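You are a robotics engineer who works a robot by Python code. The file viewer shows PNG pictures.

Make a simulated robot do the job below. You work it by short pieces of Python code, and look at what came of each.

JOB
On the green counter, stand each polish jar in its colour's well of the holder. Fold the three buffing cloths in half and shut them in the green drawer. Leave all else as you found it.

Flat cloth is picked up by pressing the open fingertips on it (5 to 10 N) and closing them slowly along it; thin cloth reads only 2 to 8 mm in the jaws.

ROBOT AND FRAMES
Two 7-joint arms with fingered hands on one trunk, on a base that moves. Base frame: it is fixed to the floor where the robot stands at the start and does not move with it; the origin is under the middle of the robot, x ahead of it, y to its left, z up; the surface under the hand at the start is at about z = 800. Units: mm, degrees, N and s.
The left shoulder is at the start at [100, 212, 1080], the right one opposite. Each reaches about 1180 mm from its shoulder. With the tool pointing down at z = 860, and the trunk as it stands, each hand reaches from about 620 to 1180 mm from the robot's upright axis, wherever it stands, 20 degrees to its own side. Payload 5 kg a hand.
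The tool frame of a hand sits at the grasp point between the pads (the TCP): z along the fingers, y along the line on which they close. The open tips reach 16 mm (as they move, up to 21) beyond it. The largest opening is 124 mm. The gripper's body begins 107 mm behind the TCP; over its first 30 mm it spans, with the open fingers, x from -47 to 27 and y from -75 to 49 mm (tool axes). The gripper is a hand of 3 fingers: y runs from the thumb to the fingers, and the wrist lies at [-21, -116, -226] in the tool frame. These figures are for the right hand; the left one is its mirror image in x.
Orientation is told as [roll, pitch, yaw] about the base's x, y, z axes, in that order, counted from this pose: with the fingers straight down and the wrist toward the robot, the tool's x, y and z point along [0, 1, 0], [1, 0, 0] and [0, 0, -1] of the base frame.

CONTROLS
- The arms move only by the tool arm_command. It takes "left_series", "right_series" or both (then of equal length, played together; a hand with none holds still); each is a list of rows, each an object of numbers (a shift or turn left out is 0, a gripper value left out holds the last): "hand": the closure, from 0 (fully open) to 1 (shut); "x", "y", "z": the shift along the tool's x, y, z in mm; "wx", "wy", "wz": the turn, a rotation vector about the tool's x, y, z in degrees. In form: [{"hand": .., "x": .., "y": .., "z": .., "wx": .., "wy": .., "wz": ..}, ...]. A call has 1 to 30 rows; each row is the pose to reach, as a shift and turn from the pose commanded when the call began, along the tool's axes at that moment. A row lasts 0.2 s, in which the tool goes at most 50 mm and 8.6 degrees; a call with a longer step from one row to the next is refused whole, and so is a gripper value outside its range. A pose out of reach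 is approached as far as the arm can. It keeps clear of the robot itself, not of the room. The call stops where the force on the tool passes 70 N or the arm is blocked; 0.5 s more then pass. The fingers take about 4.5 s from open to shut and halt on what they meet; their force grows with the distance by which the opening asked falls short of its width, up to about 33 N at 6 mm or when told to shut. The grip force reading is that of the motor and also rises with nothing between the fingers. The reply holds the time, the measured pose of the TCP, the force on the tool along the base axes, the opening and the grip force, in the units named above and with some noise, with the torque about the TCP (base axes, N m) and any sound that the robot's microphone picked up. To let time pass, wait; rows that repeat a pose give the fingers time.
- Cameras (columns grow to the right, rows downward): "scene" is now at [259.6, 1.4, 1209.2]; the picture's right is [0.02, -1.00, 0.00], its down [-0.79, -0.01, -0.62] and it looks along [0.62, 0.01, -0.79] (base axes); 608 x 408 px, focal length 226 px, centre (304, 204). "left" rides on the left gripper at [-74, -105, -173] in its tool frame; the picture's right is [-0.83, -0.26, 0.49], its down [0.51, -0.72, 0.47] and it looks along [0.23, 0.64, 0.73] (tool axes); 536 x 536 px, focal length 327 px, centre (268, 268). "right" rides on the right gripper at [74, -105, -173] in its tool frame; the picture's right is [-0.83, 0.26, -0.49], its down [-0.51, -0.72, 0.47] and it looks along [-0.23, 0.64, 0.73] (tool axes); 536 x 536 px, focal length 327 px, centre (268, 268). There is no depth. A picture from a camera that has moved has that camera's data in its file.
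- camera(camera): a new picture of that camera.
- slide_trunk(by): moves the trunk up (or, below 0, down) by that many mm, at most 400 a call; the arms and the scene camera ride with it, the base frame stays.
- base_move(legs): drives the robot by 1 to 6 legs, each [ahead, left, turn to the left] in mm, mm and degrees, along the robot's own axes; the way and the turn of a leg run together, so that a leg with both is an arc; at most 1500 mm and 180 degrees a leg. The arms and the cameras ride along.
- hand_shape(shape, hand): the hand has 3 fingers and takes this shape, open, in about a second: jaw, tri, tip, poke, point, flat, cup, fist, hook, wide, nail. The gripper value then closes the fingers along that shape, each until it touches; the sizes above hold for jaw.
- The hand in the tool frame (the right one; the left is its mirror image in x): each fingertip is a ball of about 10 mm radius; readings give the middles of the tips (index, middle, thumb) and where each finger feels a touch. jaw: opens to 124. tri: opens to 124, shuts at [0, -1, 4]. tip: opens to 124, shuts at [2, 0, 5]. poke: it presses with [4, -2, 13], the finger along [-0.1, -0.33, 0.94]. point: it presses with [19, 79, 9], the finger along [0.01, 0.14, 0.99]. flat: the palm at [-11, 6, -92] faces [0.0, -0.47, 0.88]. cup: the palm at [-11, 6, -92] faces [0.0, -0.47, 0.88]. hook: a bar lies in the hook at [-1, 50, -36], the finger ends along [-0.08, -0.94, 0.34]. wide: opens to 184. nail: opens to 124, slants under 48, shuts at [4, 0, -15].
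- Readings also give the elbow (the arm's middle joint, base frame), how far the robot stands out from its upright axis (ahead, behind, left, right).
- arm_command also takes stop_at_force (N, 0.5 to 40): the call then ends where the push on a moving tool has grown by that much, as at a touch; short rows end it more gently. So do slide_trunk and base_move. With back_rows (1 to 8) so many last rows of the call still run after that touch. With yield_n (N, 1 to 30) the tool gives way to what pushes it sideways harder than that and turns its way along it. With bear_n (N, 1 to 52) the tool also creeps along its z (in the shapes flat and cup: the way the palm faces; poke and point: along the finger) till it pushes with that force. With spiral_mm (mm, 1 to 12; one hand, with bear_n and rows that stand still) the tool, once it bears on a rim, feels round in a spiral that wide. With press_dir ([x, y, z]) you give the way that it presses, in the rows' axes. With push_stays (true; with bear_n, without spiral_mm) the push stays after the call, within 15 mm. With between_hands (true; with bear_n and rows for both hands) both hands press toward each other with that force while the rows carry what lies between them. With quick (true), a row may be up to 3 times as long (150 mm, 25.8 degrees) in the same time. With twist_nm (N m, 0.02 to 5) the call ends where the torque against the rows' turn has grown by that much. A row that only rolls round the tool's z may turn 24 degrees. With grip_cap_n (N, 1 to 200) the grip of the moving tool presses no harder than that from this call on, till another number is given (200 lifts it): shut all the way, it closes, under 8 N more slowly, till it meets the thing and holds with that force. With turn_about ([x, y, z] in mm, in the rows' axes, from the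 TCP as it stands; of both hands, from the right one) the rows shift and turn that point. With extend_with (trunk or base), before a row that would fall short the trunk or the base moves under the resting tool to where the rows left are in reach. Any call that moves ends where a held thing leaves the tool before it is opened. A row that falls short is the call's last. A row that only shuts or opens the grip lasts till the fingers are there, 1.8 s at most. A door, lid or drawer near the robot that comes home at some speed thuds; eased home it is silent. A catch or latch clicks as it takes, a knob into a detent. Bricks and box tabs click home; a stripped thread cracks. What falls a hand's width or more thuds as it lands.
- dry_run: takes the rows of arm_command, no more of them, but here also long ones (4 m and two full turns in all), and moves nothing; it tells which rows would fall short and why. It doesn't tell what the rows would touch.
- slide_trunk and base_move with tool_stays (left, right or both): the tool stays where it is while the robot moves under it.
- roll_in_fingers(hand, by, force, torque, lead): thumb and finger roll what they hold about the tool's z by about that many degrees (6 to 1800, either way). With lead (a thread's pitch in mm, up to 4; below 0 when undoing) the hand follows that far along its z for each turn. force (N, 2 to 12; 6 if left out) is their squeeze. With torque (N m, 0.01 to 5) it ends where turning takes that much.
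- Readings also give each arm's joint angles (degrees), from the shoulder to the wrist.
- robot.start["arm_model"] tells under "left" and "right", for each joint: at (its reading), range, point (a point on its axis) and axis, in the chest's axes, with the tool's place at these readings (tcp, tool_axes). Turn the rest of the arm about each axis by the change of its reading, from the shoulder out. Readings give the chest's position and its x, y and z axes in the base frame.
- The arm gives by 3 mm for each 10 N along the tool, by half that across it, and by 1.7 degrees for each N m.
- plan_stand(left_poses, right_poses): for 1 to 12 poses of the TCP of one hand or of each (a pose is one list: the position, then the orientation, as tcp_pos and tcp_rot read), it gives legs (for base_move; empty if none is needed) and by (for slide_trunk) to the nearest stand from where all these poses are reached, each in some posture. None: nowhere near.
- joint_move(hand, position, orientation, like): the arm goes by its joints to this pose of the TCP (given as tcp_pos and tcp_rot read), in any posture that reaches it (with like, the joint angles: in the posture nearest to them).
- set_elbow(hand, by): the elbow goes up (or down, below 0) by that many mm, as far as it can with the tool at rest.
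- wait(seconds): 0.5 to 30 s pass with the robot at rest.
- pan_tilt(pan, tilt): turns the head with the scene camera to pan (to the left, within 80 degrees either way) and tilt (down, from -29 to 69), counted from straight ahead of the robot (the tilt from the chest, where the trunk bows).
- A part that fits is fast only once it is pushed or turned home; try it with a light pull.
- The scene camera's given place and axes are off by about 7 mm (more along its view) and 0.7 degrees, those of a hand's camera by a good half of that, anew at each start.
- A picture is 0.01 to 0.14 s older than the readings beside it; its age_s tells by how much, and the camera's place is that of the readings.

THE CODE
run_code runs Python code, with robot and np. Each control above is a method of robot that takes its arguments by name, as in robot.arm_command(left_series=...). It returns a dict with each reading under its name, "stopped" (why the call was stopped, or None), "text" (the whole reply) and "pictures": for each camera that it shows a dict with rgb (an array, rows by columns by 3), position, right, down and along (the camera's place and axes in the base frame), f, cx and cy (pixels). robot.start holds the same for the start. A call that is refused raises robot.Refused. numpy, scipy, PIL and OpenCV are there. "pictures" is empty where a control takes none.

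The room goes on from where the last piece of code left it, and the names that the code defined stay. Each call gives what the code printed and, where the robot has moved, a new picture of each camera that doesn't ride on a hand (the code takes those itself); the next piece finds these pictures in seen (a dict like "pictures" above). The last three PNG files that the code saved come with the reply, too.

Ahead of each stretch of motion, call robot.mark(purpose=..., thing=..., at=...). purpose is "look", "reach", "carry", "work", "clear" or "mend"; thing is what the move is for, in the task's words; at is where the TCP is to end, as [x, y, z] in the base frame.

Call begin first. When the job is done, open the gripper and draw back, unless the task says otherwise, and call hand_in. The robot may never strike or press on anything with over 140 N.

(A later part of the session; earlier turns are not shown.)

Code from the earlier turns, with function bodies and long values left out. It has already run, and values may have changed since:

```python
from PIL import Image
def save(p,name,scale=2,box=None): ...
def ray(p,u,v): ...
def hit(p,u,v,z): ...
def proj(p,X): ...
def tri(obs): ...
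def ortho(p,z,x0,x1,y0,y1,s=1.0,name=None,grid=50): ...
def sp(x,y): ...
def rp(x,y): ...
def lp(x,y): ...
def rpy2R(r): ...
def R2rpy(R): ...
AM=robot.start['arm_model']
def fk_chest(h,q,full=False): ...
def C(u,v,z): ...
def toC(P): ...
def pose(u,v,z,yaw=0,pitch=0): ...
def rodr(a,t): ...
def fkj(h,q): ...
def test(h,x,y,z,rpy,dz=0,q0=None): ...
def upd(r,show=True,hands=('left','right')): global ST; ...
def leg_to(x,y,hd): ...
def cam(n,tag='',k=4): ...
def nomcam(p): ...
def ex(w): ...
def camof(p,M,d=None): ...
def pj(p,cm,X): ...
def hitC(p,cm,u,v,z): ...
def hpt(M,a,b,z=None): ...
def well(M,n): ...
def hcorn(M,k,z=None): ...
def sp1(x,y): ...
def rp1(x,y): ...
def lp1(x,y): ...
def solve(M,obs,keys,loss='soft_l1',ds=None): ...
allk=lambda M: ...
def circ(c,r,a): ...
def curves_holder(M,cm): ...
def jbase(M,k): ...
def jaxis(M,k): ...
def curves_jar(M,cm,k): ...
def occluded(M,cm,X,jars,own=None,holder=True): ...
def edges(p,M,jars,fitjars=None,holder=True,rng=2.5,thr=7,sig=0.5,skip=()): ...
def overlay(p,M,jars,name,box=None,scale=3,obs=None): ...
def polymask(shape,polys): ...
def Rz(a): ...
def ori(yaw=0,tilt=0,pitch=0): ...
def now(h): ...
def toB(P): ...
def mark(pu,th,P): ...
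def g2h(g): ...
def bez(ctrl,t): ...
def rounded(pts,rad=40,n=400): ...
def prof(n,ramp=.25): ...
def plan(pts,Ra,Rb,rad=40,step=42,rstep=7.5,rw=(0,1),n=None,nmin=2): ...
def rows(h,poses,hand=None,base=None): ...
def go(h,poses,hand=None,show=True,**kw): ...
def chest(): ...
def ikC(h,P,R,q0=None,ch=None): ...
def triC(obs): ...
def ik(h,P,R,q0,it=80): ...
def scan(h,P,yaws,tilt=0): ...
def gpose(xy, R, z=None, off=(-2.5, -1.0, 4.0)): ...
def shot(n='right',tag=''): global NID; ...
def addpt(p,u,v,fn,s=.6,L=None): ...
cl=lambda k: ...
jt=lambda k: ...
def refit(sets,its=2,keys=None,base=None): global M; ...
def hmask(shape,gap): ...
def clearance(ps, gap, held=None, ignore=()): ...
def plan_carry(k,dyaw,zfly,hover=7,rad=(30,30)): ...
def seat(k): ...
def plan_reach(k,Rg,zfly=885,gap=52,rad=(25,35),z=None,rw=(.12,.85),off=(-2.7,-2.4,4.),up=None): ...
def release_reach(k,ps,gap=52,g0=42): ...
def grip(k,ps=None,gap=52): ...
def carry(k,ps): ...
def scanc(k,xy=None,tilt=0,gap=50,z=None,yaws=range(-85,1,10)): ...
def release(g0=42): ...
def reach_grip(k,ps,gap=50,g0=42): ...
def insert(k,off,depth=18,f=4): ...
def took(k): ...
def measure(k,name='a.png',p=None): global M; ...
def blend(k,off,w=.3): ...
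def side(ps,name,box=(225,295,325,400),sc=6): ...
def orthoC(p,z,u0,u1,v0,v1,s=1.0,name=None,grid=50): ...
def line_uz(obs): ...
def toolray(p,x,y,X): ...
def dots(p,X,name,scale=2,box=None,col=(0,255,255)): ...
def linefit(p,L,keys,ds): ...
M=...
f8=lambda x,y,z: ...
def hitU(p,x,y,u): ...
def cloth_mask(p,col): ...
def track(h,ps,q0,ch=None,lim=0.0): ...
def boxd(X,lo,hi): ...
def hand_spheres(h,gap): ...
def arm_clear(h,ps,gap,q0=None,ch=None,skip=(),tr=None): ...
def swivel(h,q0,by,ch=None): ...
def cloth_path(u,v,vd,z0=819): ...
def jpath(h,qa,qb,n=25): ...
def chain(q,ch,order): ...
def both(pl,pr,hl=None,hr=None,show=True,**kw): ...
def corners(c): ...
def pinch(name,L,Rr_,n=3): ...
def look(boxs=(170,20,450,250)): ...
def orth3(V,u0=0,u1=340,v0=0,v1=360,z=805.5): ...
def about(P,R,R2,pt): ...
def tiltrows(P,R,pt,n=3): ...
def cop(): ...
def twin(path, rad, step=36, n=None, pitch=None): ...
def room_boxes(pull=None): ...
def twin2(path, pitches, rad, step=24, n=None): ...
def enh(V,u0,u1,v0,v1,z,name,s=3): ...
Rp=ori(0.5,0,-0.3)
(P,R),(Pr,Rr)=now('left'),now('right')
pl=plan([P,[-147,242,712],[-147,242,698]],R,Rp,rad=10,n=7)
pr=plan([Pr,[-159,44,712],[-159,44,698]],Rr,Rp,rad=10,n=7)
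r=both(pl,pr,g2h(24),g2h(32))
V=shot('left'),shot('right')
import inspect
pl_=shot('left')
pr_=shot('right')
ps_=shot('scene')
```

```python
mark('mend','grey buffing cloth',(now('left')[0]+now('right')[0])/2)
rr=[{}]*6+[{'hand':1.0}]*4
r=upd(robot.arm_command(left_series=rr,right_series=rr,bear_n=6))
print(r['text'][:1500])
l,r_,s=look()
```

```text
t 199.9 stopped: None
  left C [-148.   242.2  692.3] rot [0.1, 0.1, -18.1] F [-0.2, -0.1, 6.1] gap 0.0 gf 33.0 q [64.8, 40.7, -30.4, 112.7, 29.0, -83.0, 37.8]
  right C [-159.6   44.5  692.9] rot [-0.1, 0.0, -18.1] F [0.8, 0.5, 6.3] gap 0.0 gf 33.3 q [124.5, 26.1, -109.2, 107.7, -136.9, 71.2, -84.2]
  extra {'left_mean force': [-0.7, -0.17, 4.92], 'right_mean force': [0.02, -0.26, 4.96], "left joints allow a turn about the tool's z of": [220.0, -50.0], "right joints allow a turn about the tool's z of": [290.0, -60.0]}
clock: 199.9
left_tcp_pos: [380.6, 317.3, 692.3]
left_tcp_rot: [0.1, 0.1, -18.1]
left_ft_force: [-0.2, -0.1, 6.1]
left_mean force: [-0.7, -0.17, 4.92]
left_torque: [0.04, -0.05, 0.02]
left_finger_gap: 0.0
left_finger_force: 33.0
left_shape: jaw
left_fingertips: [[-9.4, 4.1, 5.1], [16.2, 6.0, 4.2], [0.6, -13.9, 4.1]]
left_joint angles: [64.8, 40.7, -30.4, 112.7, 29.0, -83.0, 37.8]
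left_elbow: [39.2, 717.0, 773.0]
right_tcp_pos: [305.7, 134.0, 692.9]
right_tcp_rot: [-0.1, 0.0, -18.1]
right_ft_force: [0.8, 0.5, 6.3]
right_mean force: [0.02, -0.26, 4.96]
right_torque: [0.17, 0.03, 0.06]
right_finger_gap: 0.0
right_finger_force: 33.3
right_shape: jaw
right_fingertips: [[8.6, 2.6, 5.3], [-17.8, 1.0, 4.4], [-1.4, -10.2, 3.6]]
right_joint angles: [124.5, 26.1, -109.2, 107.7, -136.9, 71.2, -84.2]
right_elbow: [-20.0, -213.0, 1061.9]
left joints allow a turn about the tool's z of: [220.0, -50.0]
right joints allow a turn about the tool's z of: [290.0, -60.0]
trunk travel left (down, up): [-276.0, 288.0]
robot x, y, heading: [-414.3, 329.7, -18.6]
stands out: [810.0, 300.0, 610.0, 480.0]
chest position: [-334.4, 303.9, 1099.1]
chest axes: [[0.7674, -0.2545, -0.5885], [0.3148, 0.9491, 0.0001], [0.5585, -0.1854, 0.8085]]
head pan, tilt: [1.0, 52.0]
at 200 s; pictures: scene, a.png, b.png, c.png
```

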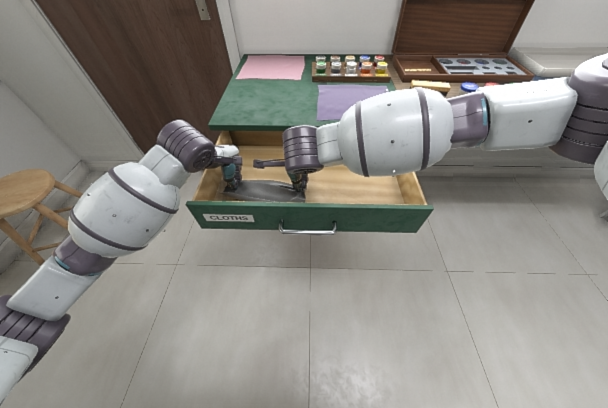

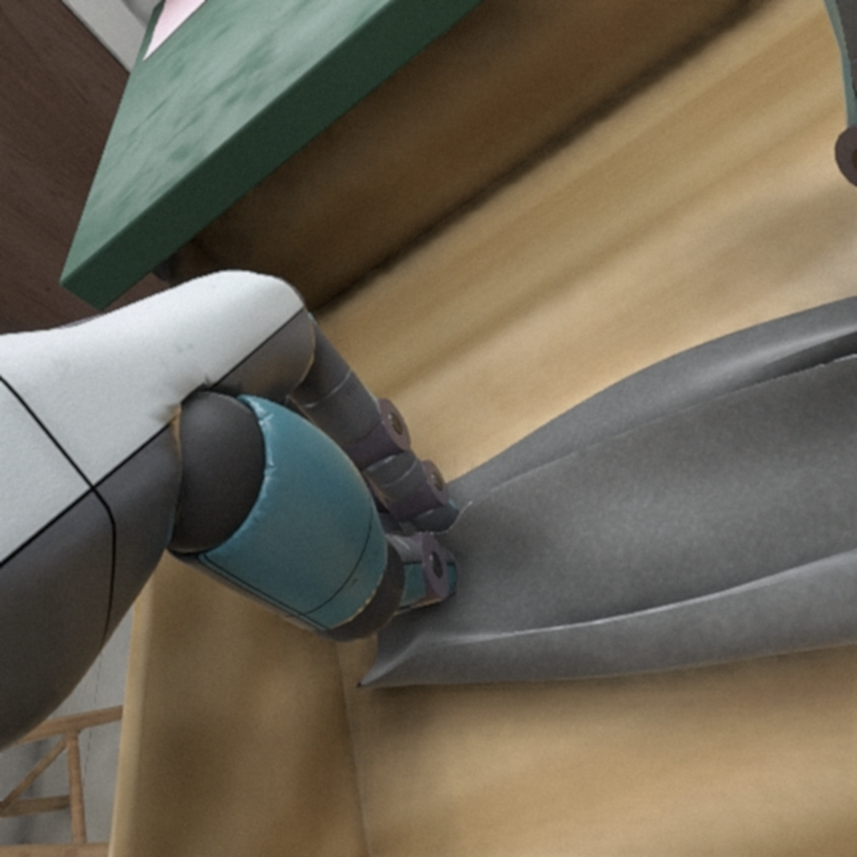

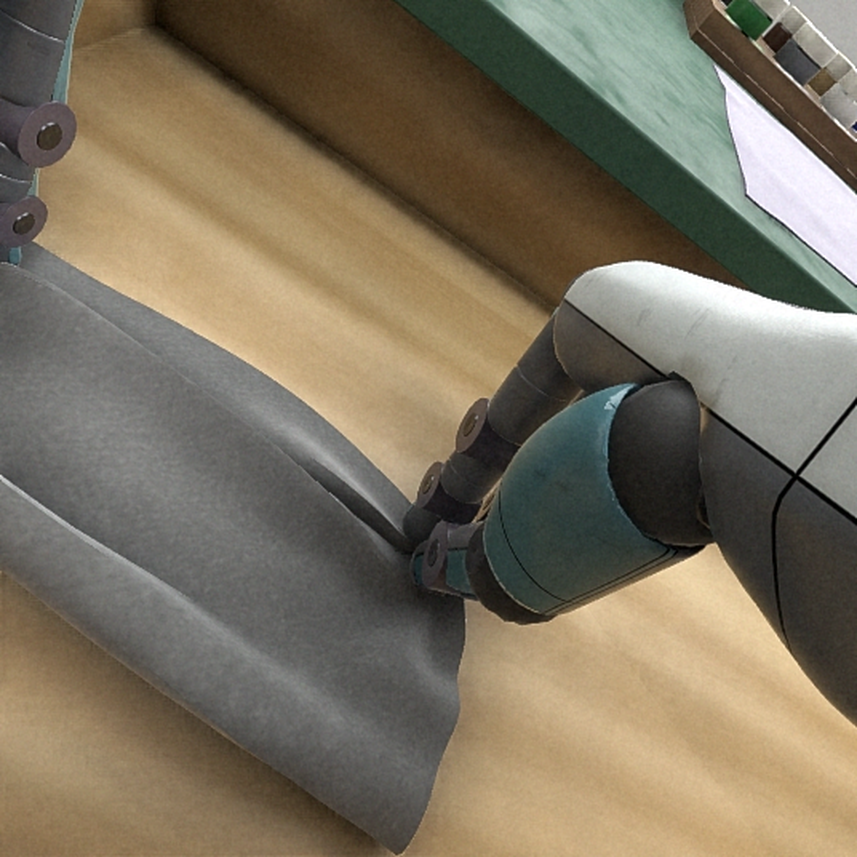

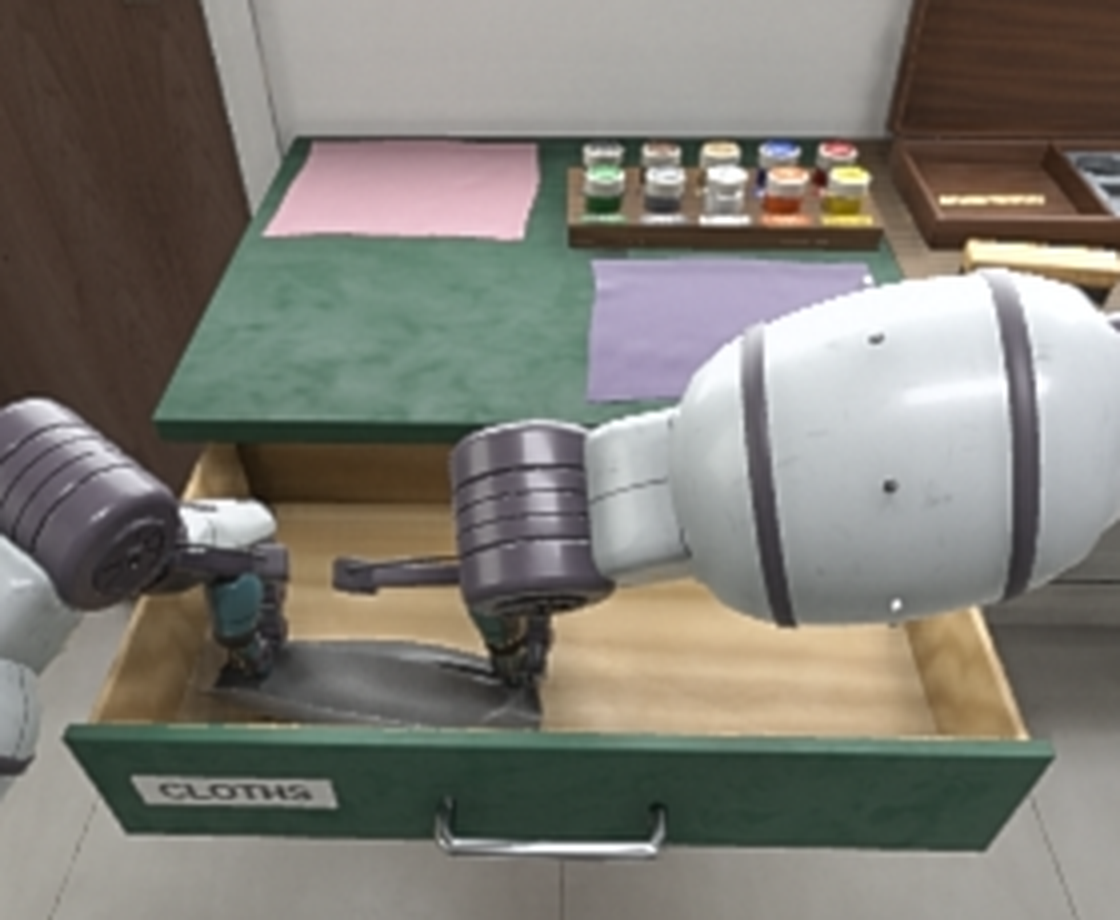

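```python
pl,pr=twin([np.zeros(3),np.array([0,0,60.])],rad=10,step=20)
r=both(pl,pr)
V=(shot('left'),shot('right')); s=shot('scene'); save(V[0],'a.png',1.6); save(V[1],'b.png',1.6); save(s,'c.png',4,(170,20,450,250))
```

```text
t 201.2 stopped: None
  left C [-147.3  242.3  748.8] rot [0.0, 0.1, -18.1] F [-0.5, -0.2, -0.1] gap 0.0 gf 33.7 q [68.8, 40.7, -28.8, 115.0, 32.2, -88.8, 37.5]
  right C [-158.5   44.4  749.2] rot [-0.2, 0.1, -18.1] F [-0.1, -0.3, 0.0] gap 0.0 gf 32.6 q [128.3, 27.1, -106.5, 109.9, -132.0, 73.6, -86.5]
  extra {"left joints allow a turn about the tool's z of": [220.0, -40.0], "right joints allow a turn about the tool's z of": [290.0, -60.0]}
at 202 s; pictures: scene, a.png, b.png, c.png
```

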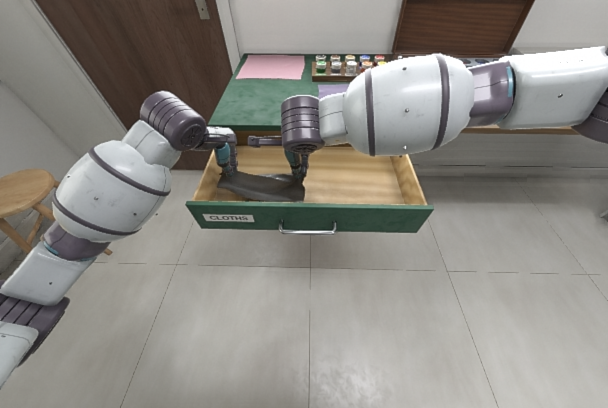

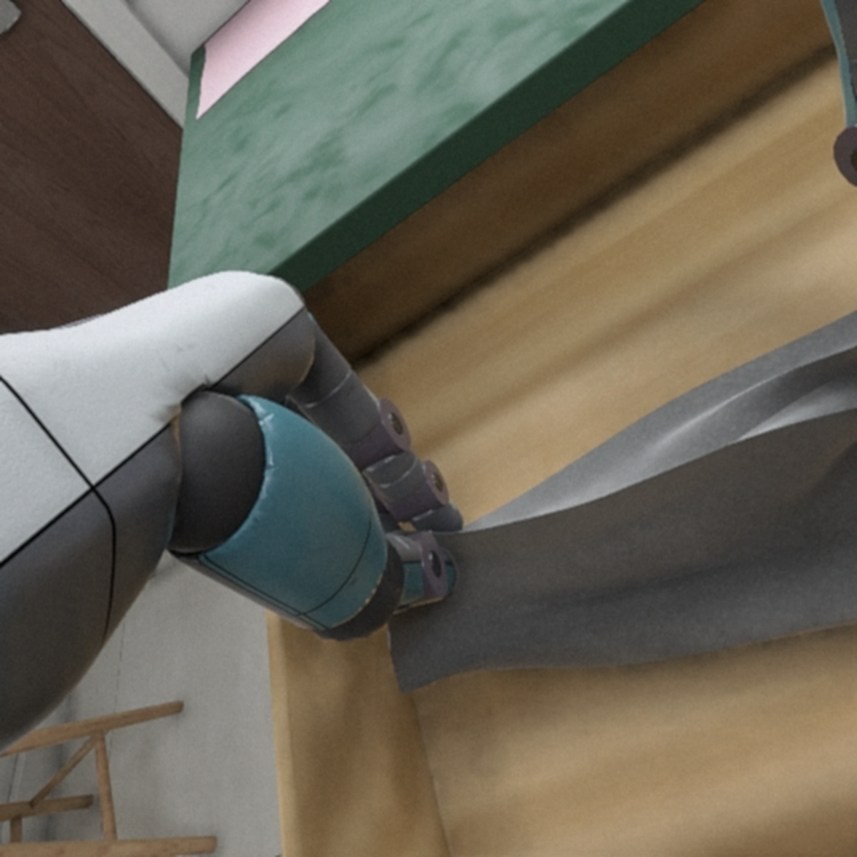

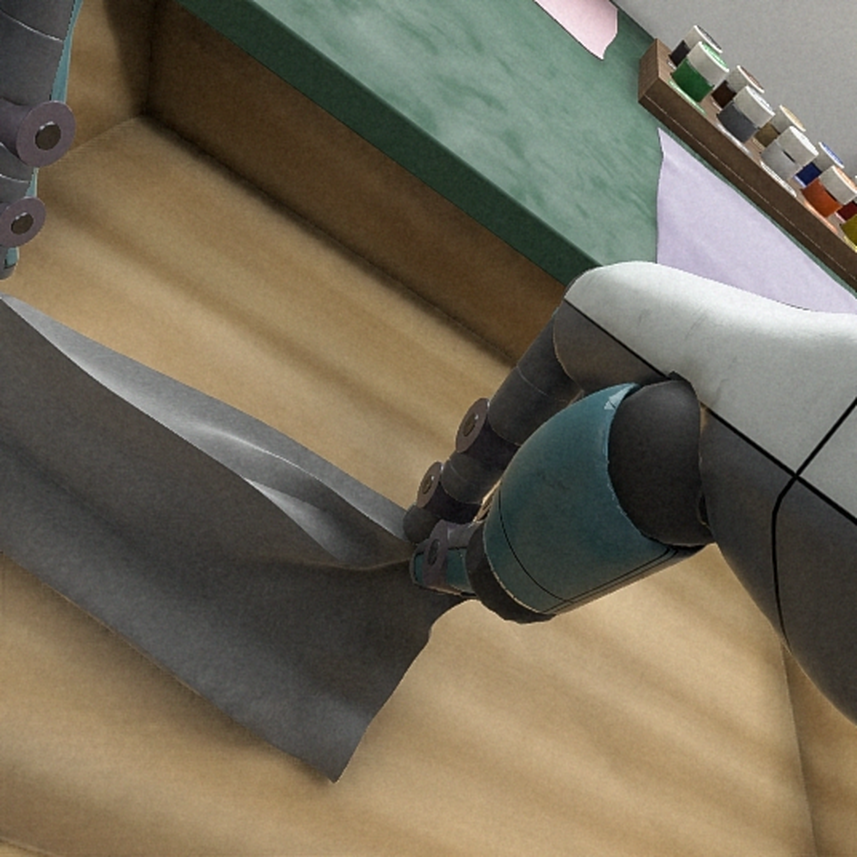

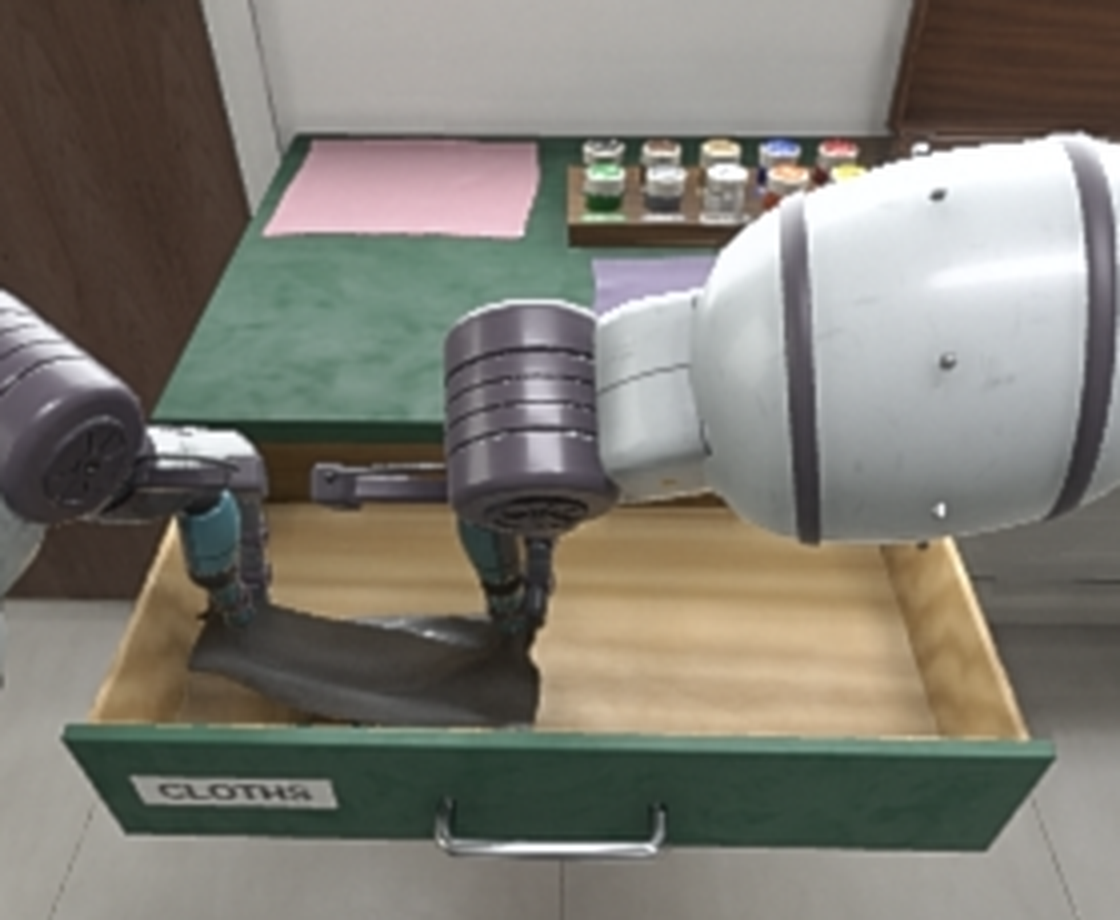

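```python
pl,pr=twin([np.zeros(3),np.array([0,0,190.])],rad=10,step=30)
print(arm_clear('left',pl,0,skip=('floor',)),arm_clear('right',pr,0,skip=('floor',)))
r=both(pl,pr)
V=(shot('left'),shot('right')); s=shot('scene'); save(V[0],'a.png',1.6); save(V[1],'b.png',1.6); save(s,'c.png',4,(170,20,450,250))
```

```text
{'hand': (np.float64(26.4), 'hand4-sideL row0'), 'arm': (np.float64(81.2), 'arm4-panel row0'), 'margin': 8, 'err': 0, 'el': array([-491.,  499.,  867.]), 'q': array([  87.,   39.,  -25.,  116.,   42., -107.,   37.])} {'hand': (np.float64(68.4), 'hand10-panel row0'), 'arm': (np.float64(153.3), 'arm7-panel row0'), 'margin': 29, 'err': 0, 'el': array([-376., -408., 1195.]), 'q': array([ 141.,   29.,  -98.,  111., -115.,   80.,  -95.])}
t 204.0 stopped: None
  left C [-145.5  242.1  938.6] rot [0.0, 0.6, -18.5] F [-0.3, -0.4, -0.2] gap 0.0 gf 32.7 q [89.5, 42.3, -30.4, 115.4, 46.3, -103.6, 40.1]
  right C [-157.5   42.9  938.6] rot [0.0, 0.4, -18.5] F [0.6, -0.5, 0.0] gap 0.0 gf 33.0 q [141.3, 28.8, -97.9, 110.6, -114.4, 80.4, -94.6]
  extra {"left joints allow a turn about the tool's z of": [210.0, -140.0], "right joints allow a turn about the tool's z of": [300.0, -60.0]}
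at 204 s; pictures: scene, a.png, b.png, c.png
```

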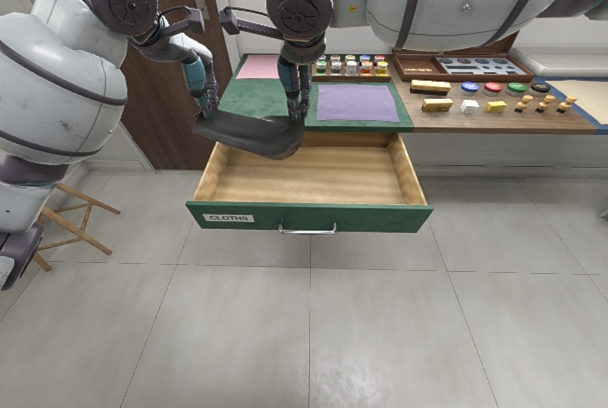

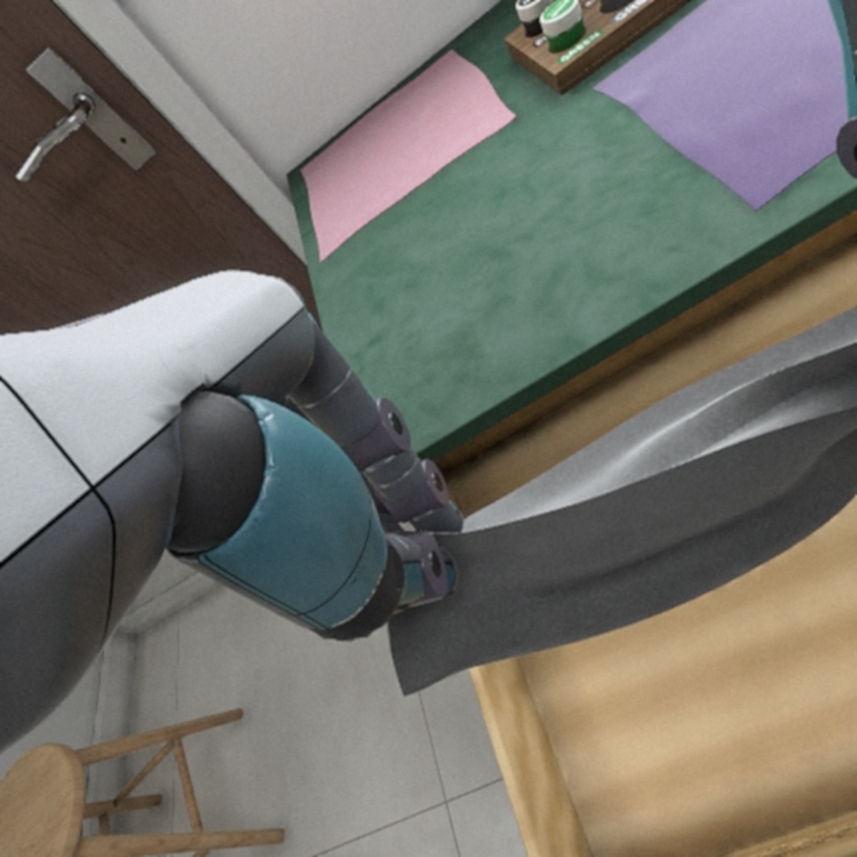

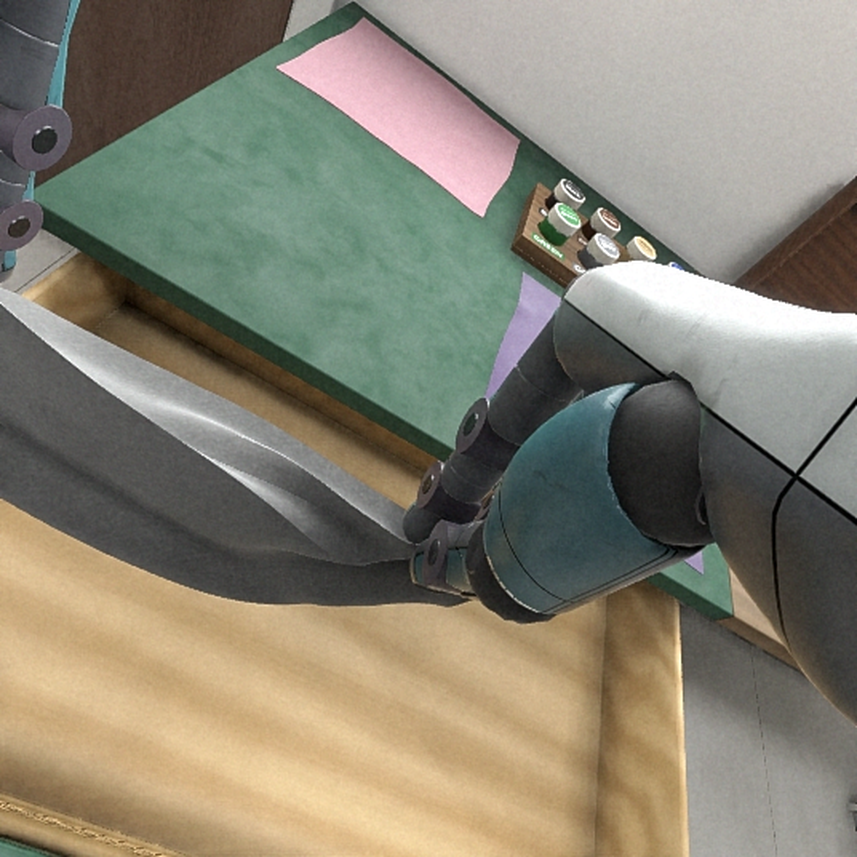

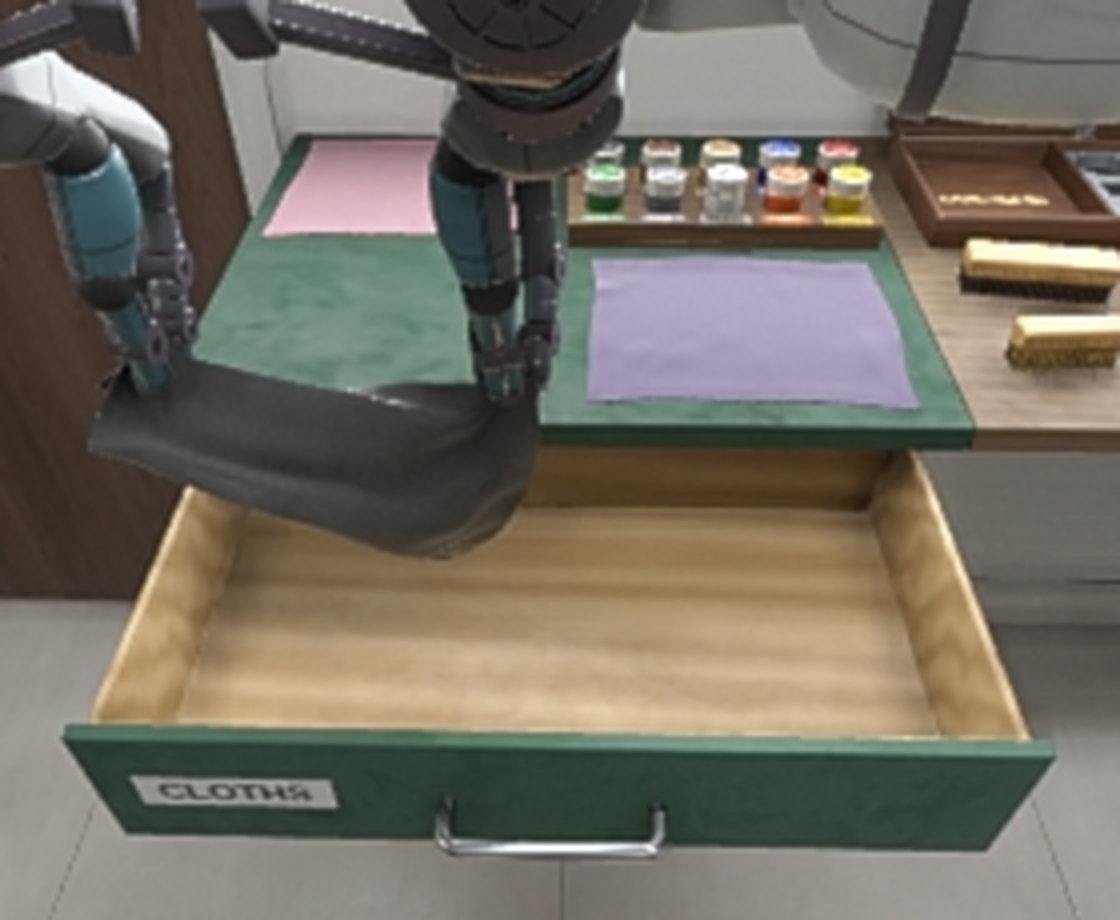

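```python
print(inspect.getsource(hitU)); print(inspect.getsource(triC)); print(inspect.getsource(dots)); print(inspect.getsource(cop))
def enh(p,name,box,scale,g=0.5):
    a=p['rgb'].astype(float)/255; a=np.clip(a*1.8,0,1)**g
    im=Image.fromarray((a*255).astype(np.uint8)).crop(box); im.resize((int(im.width*scale),int(im.height*scale)),Image.BICUBIC).save(name)
S=[shot('scene') for _ in range(6)]
sm=dict(S[0]); sm['rgb']=np.mean([x['rgb'] for x in S],0).astype(np.uint8)
enh(sm,'c.png',(180,90,330,175),8,1.0)
enh(V[0],'a.png',(220,170,536,450),3.4,1.0); enh(V[1],'b.png',(0,160,316,400),3.4,1.0)
for xy in [(280,159),(193,131),(298,150),(304,125),(250,151)]:
    print(xy,[np.round(hitU(sm,camof(sm,M),*xy,u)) for u in (-180,-155,-130)])
```

```text
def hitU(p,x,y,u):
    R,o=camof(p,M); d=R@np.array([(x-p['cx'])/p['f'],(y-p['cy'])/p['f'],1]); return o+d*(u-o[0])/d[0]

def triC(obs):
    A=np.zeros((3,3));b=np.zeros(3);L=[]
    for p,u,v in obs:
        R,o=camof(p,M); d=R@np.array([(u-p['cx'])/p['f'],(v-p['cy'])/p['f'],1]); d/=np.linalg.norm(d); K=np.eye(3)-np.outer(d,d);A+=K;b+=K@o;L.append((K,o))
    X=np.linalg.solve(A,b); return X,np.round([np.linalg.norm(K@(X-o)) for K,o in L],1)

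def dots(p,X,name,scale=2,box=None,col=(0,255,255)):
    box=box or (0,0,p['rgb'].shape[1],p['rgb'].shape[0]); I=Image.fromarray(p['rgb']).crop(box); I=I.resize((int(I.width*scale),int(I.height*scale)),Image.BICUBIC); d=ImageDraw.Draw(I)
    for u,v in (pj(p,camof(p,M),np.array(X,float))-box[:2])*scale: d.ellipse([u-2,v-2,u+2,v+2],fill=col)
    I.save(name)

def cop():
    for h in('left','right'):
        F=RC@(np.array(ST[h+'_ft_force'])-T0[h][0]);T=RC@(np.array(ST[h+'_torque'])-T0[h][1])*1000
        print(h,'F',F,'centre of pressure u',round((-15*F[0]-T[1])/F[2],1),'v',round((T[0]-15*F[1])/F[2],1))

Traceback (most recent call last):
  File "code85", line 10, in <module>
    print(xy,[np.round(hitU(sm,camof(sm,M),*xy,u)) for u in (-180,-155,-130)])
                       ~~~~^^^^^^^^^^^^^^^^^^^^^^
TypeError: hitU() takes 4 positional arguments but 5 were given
at 204 s; pictures: c.png, a.png, b.png
```

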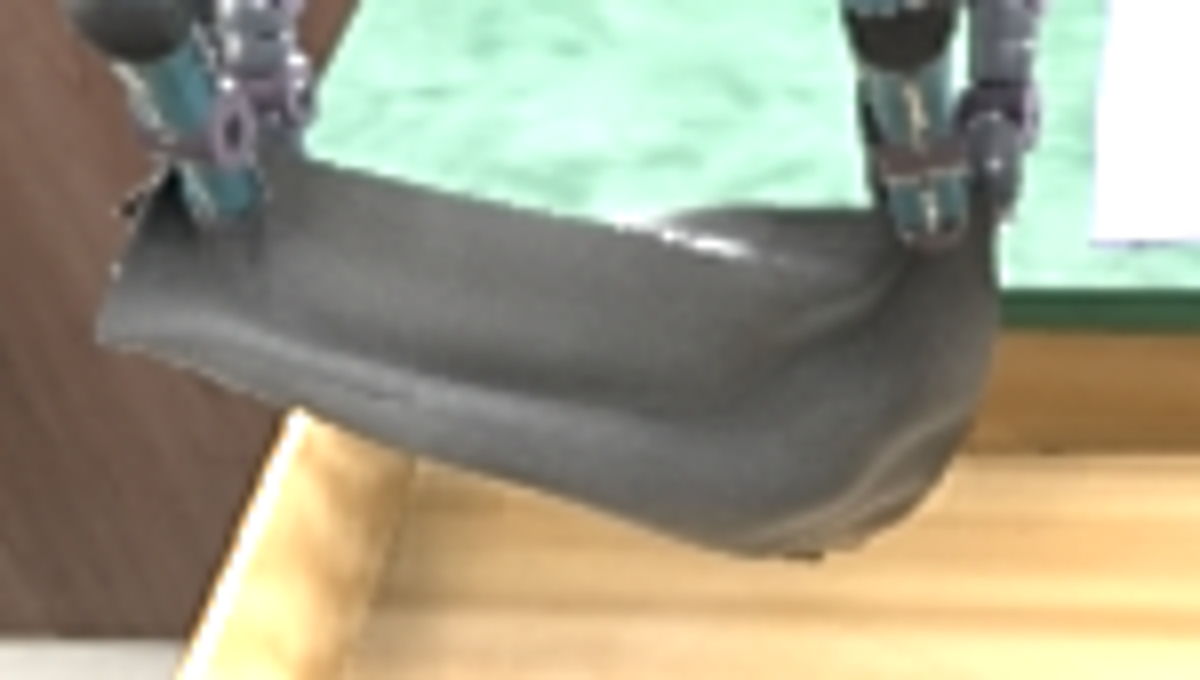

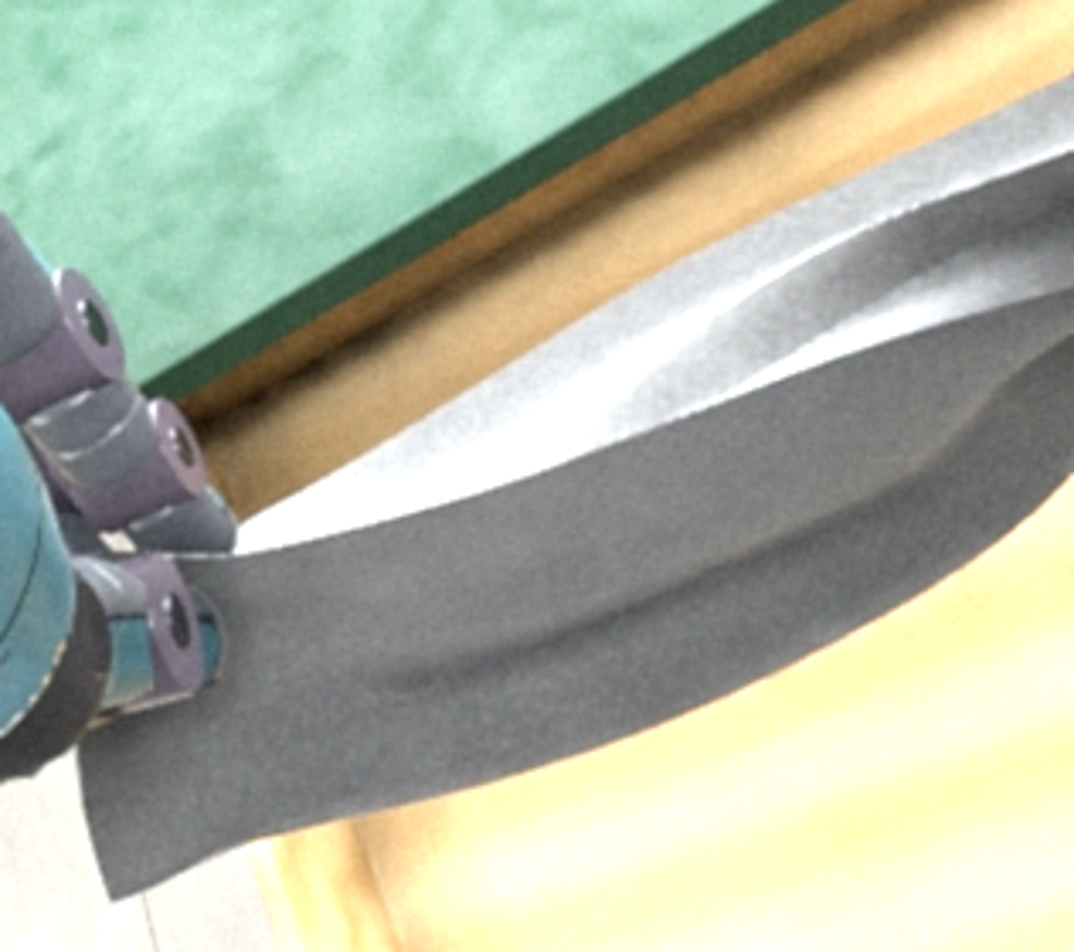

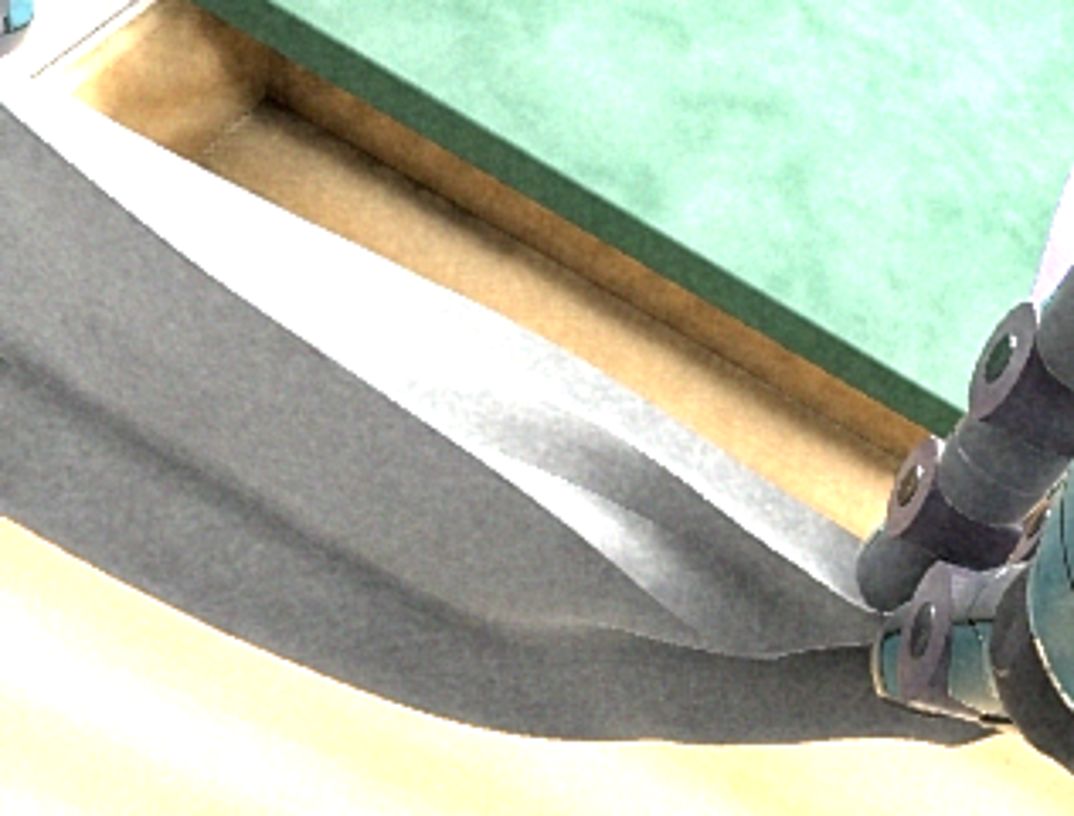

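```python
for xy in [(282,160),(192.5,132),(298,150),(304,125),(250,151)]:
    print(xy,[np.round(hitU(sm,*xy,u)) for u in (-200,-180,-155,-130,-100,-70)])
print(camof(sm,M)[1])
X=[hitU(sm,282,160,u) for u in np.arange(-200,-50,15)]
dots(V[0],X,'a.png',1.6); dots(V[1],X,'b.png',1.6)
```

```text
(282, 160) [array([-200.,   79.,  833.]), array([-180.,   82.,  816.]), array([-155.,   86.,  794.]), array([-130.,   91.,  772.]), array([-100.,   96.,  746.]), array([-70., 101., 720.])]
(192.5, 132) [array([-200.,  279.,  911.]), array([-180.,  291.,  897.]), array([-155.,  307.,  880.]), array([-130.,  322.,  862.]), array([-100.,  341.,  842.]), array([-70., 359., 821.])]
(298, 150) [array([-200.,   37.,  866.]), array([-180.,   39.,  850.]), array([-155.,   41.,  830.]), array([-130.,   42.,  810.]), array([-100.,   45.,  786.]), array([-70.,  47., 762.])]
(304, 125) [array([-200.,   23.,  934.]), array([-180.,   23.,  921.]), array([-155.,   24.,  905.]), array([-130.,   25.,  889.]), array([-100.,   26.,  870.]), array([-70.,  28., 851.])]
(250, 151) [array([-200.,  156.,  860.]), array([-180.,  163.,  843.]), array([-155.,  171.,  823.]), array([-130.,  180.,  803.]), array([-100.,  190.,  779.]), array([-70., 200., 755.])]
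[-641.64    5.39 1216.42]
at 204 s; pictures: a.png, b.png
```

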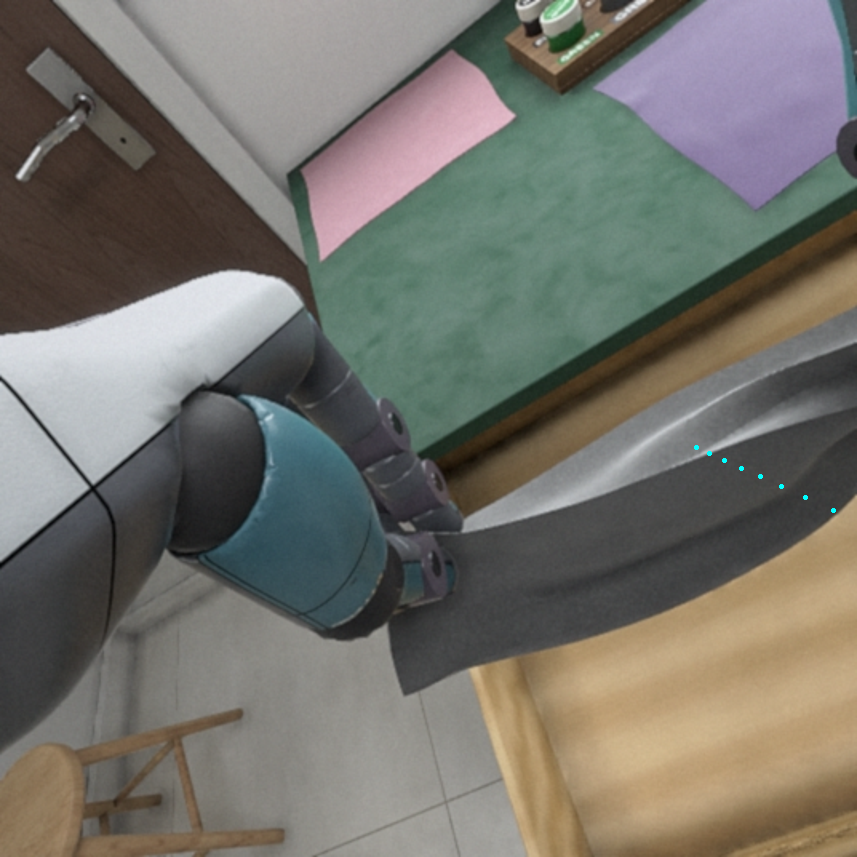

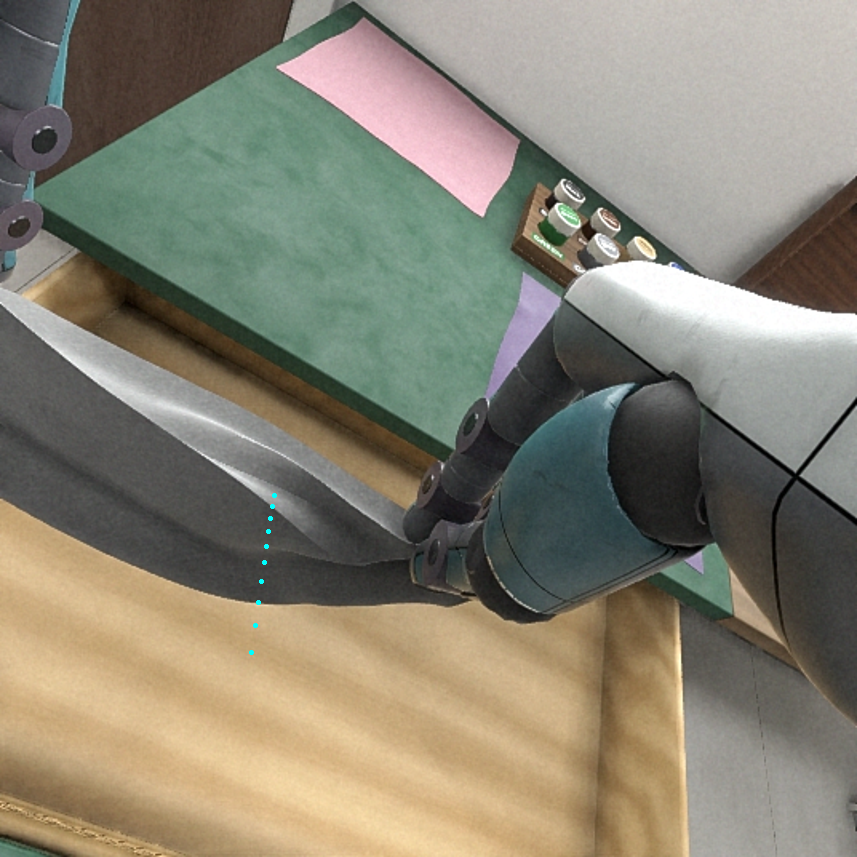

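```python
(P,R),(Pr,Rr)=now('left'),now('right')
for tilt in (45,60,75,90):
    Rt=ori(0,tilt,0)
    pl=plan([P,np.array([-157,270,905.]),np.array([-157,110,860.])],R,Rt,rad=30,step=30,rw=(0,.6))
    print(tilt,len(pl),arm_clear('left',pl,80,skip=('floor',)))
pr=plan([Pr,np.array([-157,43,1075.])],Rr,Rr,step=30)
print(arm_clear('right',pr,0,skip=('floor',)))
print(np.array(AM['left']['range']).T, np.array(AM['right']['range']).T)
print(robot.dry_run(right_series=rows('right',pr))['text'])
pl=plan([P,np.array([-157,270,905.]),np.array([-157,110,860.])],R,ori(0,70,0),rad=30,step=30,rw=(0,.6))
print(robot.dry_run(left_series=rows('left',pl))['text'])
```

```text
45 16 {'hand': (np.float64(99.8), 'hand2-panel row15'), 'arm': (np.float64(76.2), 'arm4-panel row15'), 'margin': 12, 'err': 0, 'el': array([-584.,  458.,  741.]), 'q': array([ 64.,  32., -15., 117.,  56., -75.,  51.])}
60 22 {'hand': (np.float64(98.7), 'hand4-slab row21'), 'arm': (np.float64(52.0), 'arm5-panel row21'), 'margin': 12, 'err': 0, 'el': array([-619.,  432.,  704.]), 'q': array([ 57.,  28.,  -8., 115.,  65., -67.,  48.])}
75 27 {'hand': (np.float64(68.8), 'hand17-panel row26'), 'arm': (np.float64(22.6), 'arm5-panel row26'), 'margin': 12, 'err': 0, 'el': array([-649.,  392.,  671.]), 'q': array([ 52.,  22.,  -2., 112.,  74., -61.,  43.])}
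90 32 {'hand': (np.float64(11.7), 'hand17-panel row31'), 'arm': (np.float64(-11.1), 'arm6-panel row31'), 'margin': 12, 'err': 0, 'el': array([-671.,  340.,  645.]), 'q': array([ 49.,  15.,   3., 108.,  84., -57.,  37.])}
{'hand': (np.float64(191.5), 'hand4-slab row0'), 'arm': (np.float64(329.1), 'arm4-panel row0'), 'margin': 21, 'err': 0, 'el': array([-395., -402., 1260.]), 'q': array([ 149.,   28.,  -92.,  105., -103.,   86., -102.])}
[[ -66.  -23. -147.    2. -164. -115. -172.]
 [ 170.  147.  147.  144.  164.  115.  172.]] [[ -66.  -23. -147.    2. -164. -115. -172.]
 [ 170.  147.  147.  144.  164.  115.  172.]]
every row is in reach
right fingertips at the last pose, as now bent (base frame): [[313.0, 140.0, 1071.0], [302.0, 115.0, 1071.0], [297.0, 134.0, 1072.0]]
every row is in reach
left fingertips at the last pose, as now bent (base frame): [[331.0, 187.0, 867.0], [336.0, 195.0, 844.0], [316.0, 196.0, 858.0]]
at 204 s; pictures: scene
```

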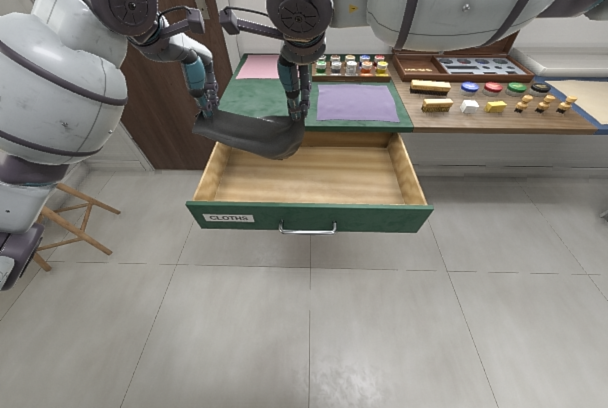

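```python
mark('mend','grey buffing cloth',np.array([-157,290,935.]))
N=18
pl=[(P,R)]*3+plan([P,np.array([-157,295,935.])],R,ori(0,60,0),n=N-3)
pr=[(Pr,Rr)]*1+plan([Pr,np.array([-155,50,1090.])],Rr,Rr,n=N-1)
hl=[0.75,0.6,0.5]+list(np.linspace(0.45,g2h(90),5))+[g2h(90)]*(N-8)
print(arm_clear('left',pl,80,skip=('floor',)),arm_clear('right',pr,0,skip=('floor',)))
r=both(pl,pr,hl,None)
V=(shot('left'),shot('right')); s=shot('scene'); save(V[0],'a.png',1.6); save(V[1],'b.png',1.6); save(s,'c.png',4,(150,0,430,230))
```

```text
{'hand': (np.float64(138.6), 'hand1-sideL row17'), 'arm': (np.float64(177.1), 'arm4-panel row17'), 'margin': 11, 'err': 0, 'el': array([-622.,  508.,  757.]), 'q': array([ 60.,  38.,   8., 106.,  83., -77.,  38.])} {'hand': (np.float64(182.1), 'hand4-slab row0'), 'arm': (np.float64(319.3), 'arm4-panel row0'), 'margin': 20, 'err': 0, 'el': array([-395., -394., 1267.]), 'q': array([ 150.,   27.,  -91.,  103., -102.,   86., -103.])}
t 209.0 stopped: None
  left C [-157.2  295.1  934.6] rot [-60.0, -0.4, -18.7] F [-0.3, 0.1, -0.1] gap 88.5 gf 0.2 q [59.8, 37.7, 7.7, 106.7, 82.5, -76.2, 38.4]
  right C [-156.3   50.2 1090.4] rot [-0.2, 0.4, -18.6] F [0.1, -0.4, -0.1] gap 0.0 gf 32.6 q [150.0, 26.9, -90.6, 103.5, -102.6, 86.8, -102.8]
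  extra {"left joints allow a turn about the tool's z of": [180.0, -160.0], "right joints allow a turn about the tool's z of": [210.0, -60.0]}
at 209 s; pictures: scene, a.png, b.png, c.png
```

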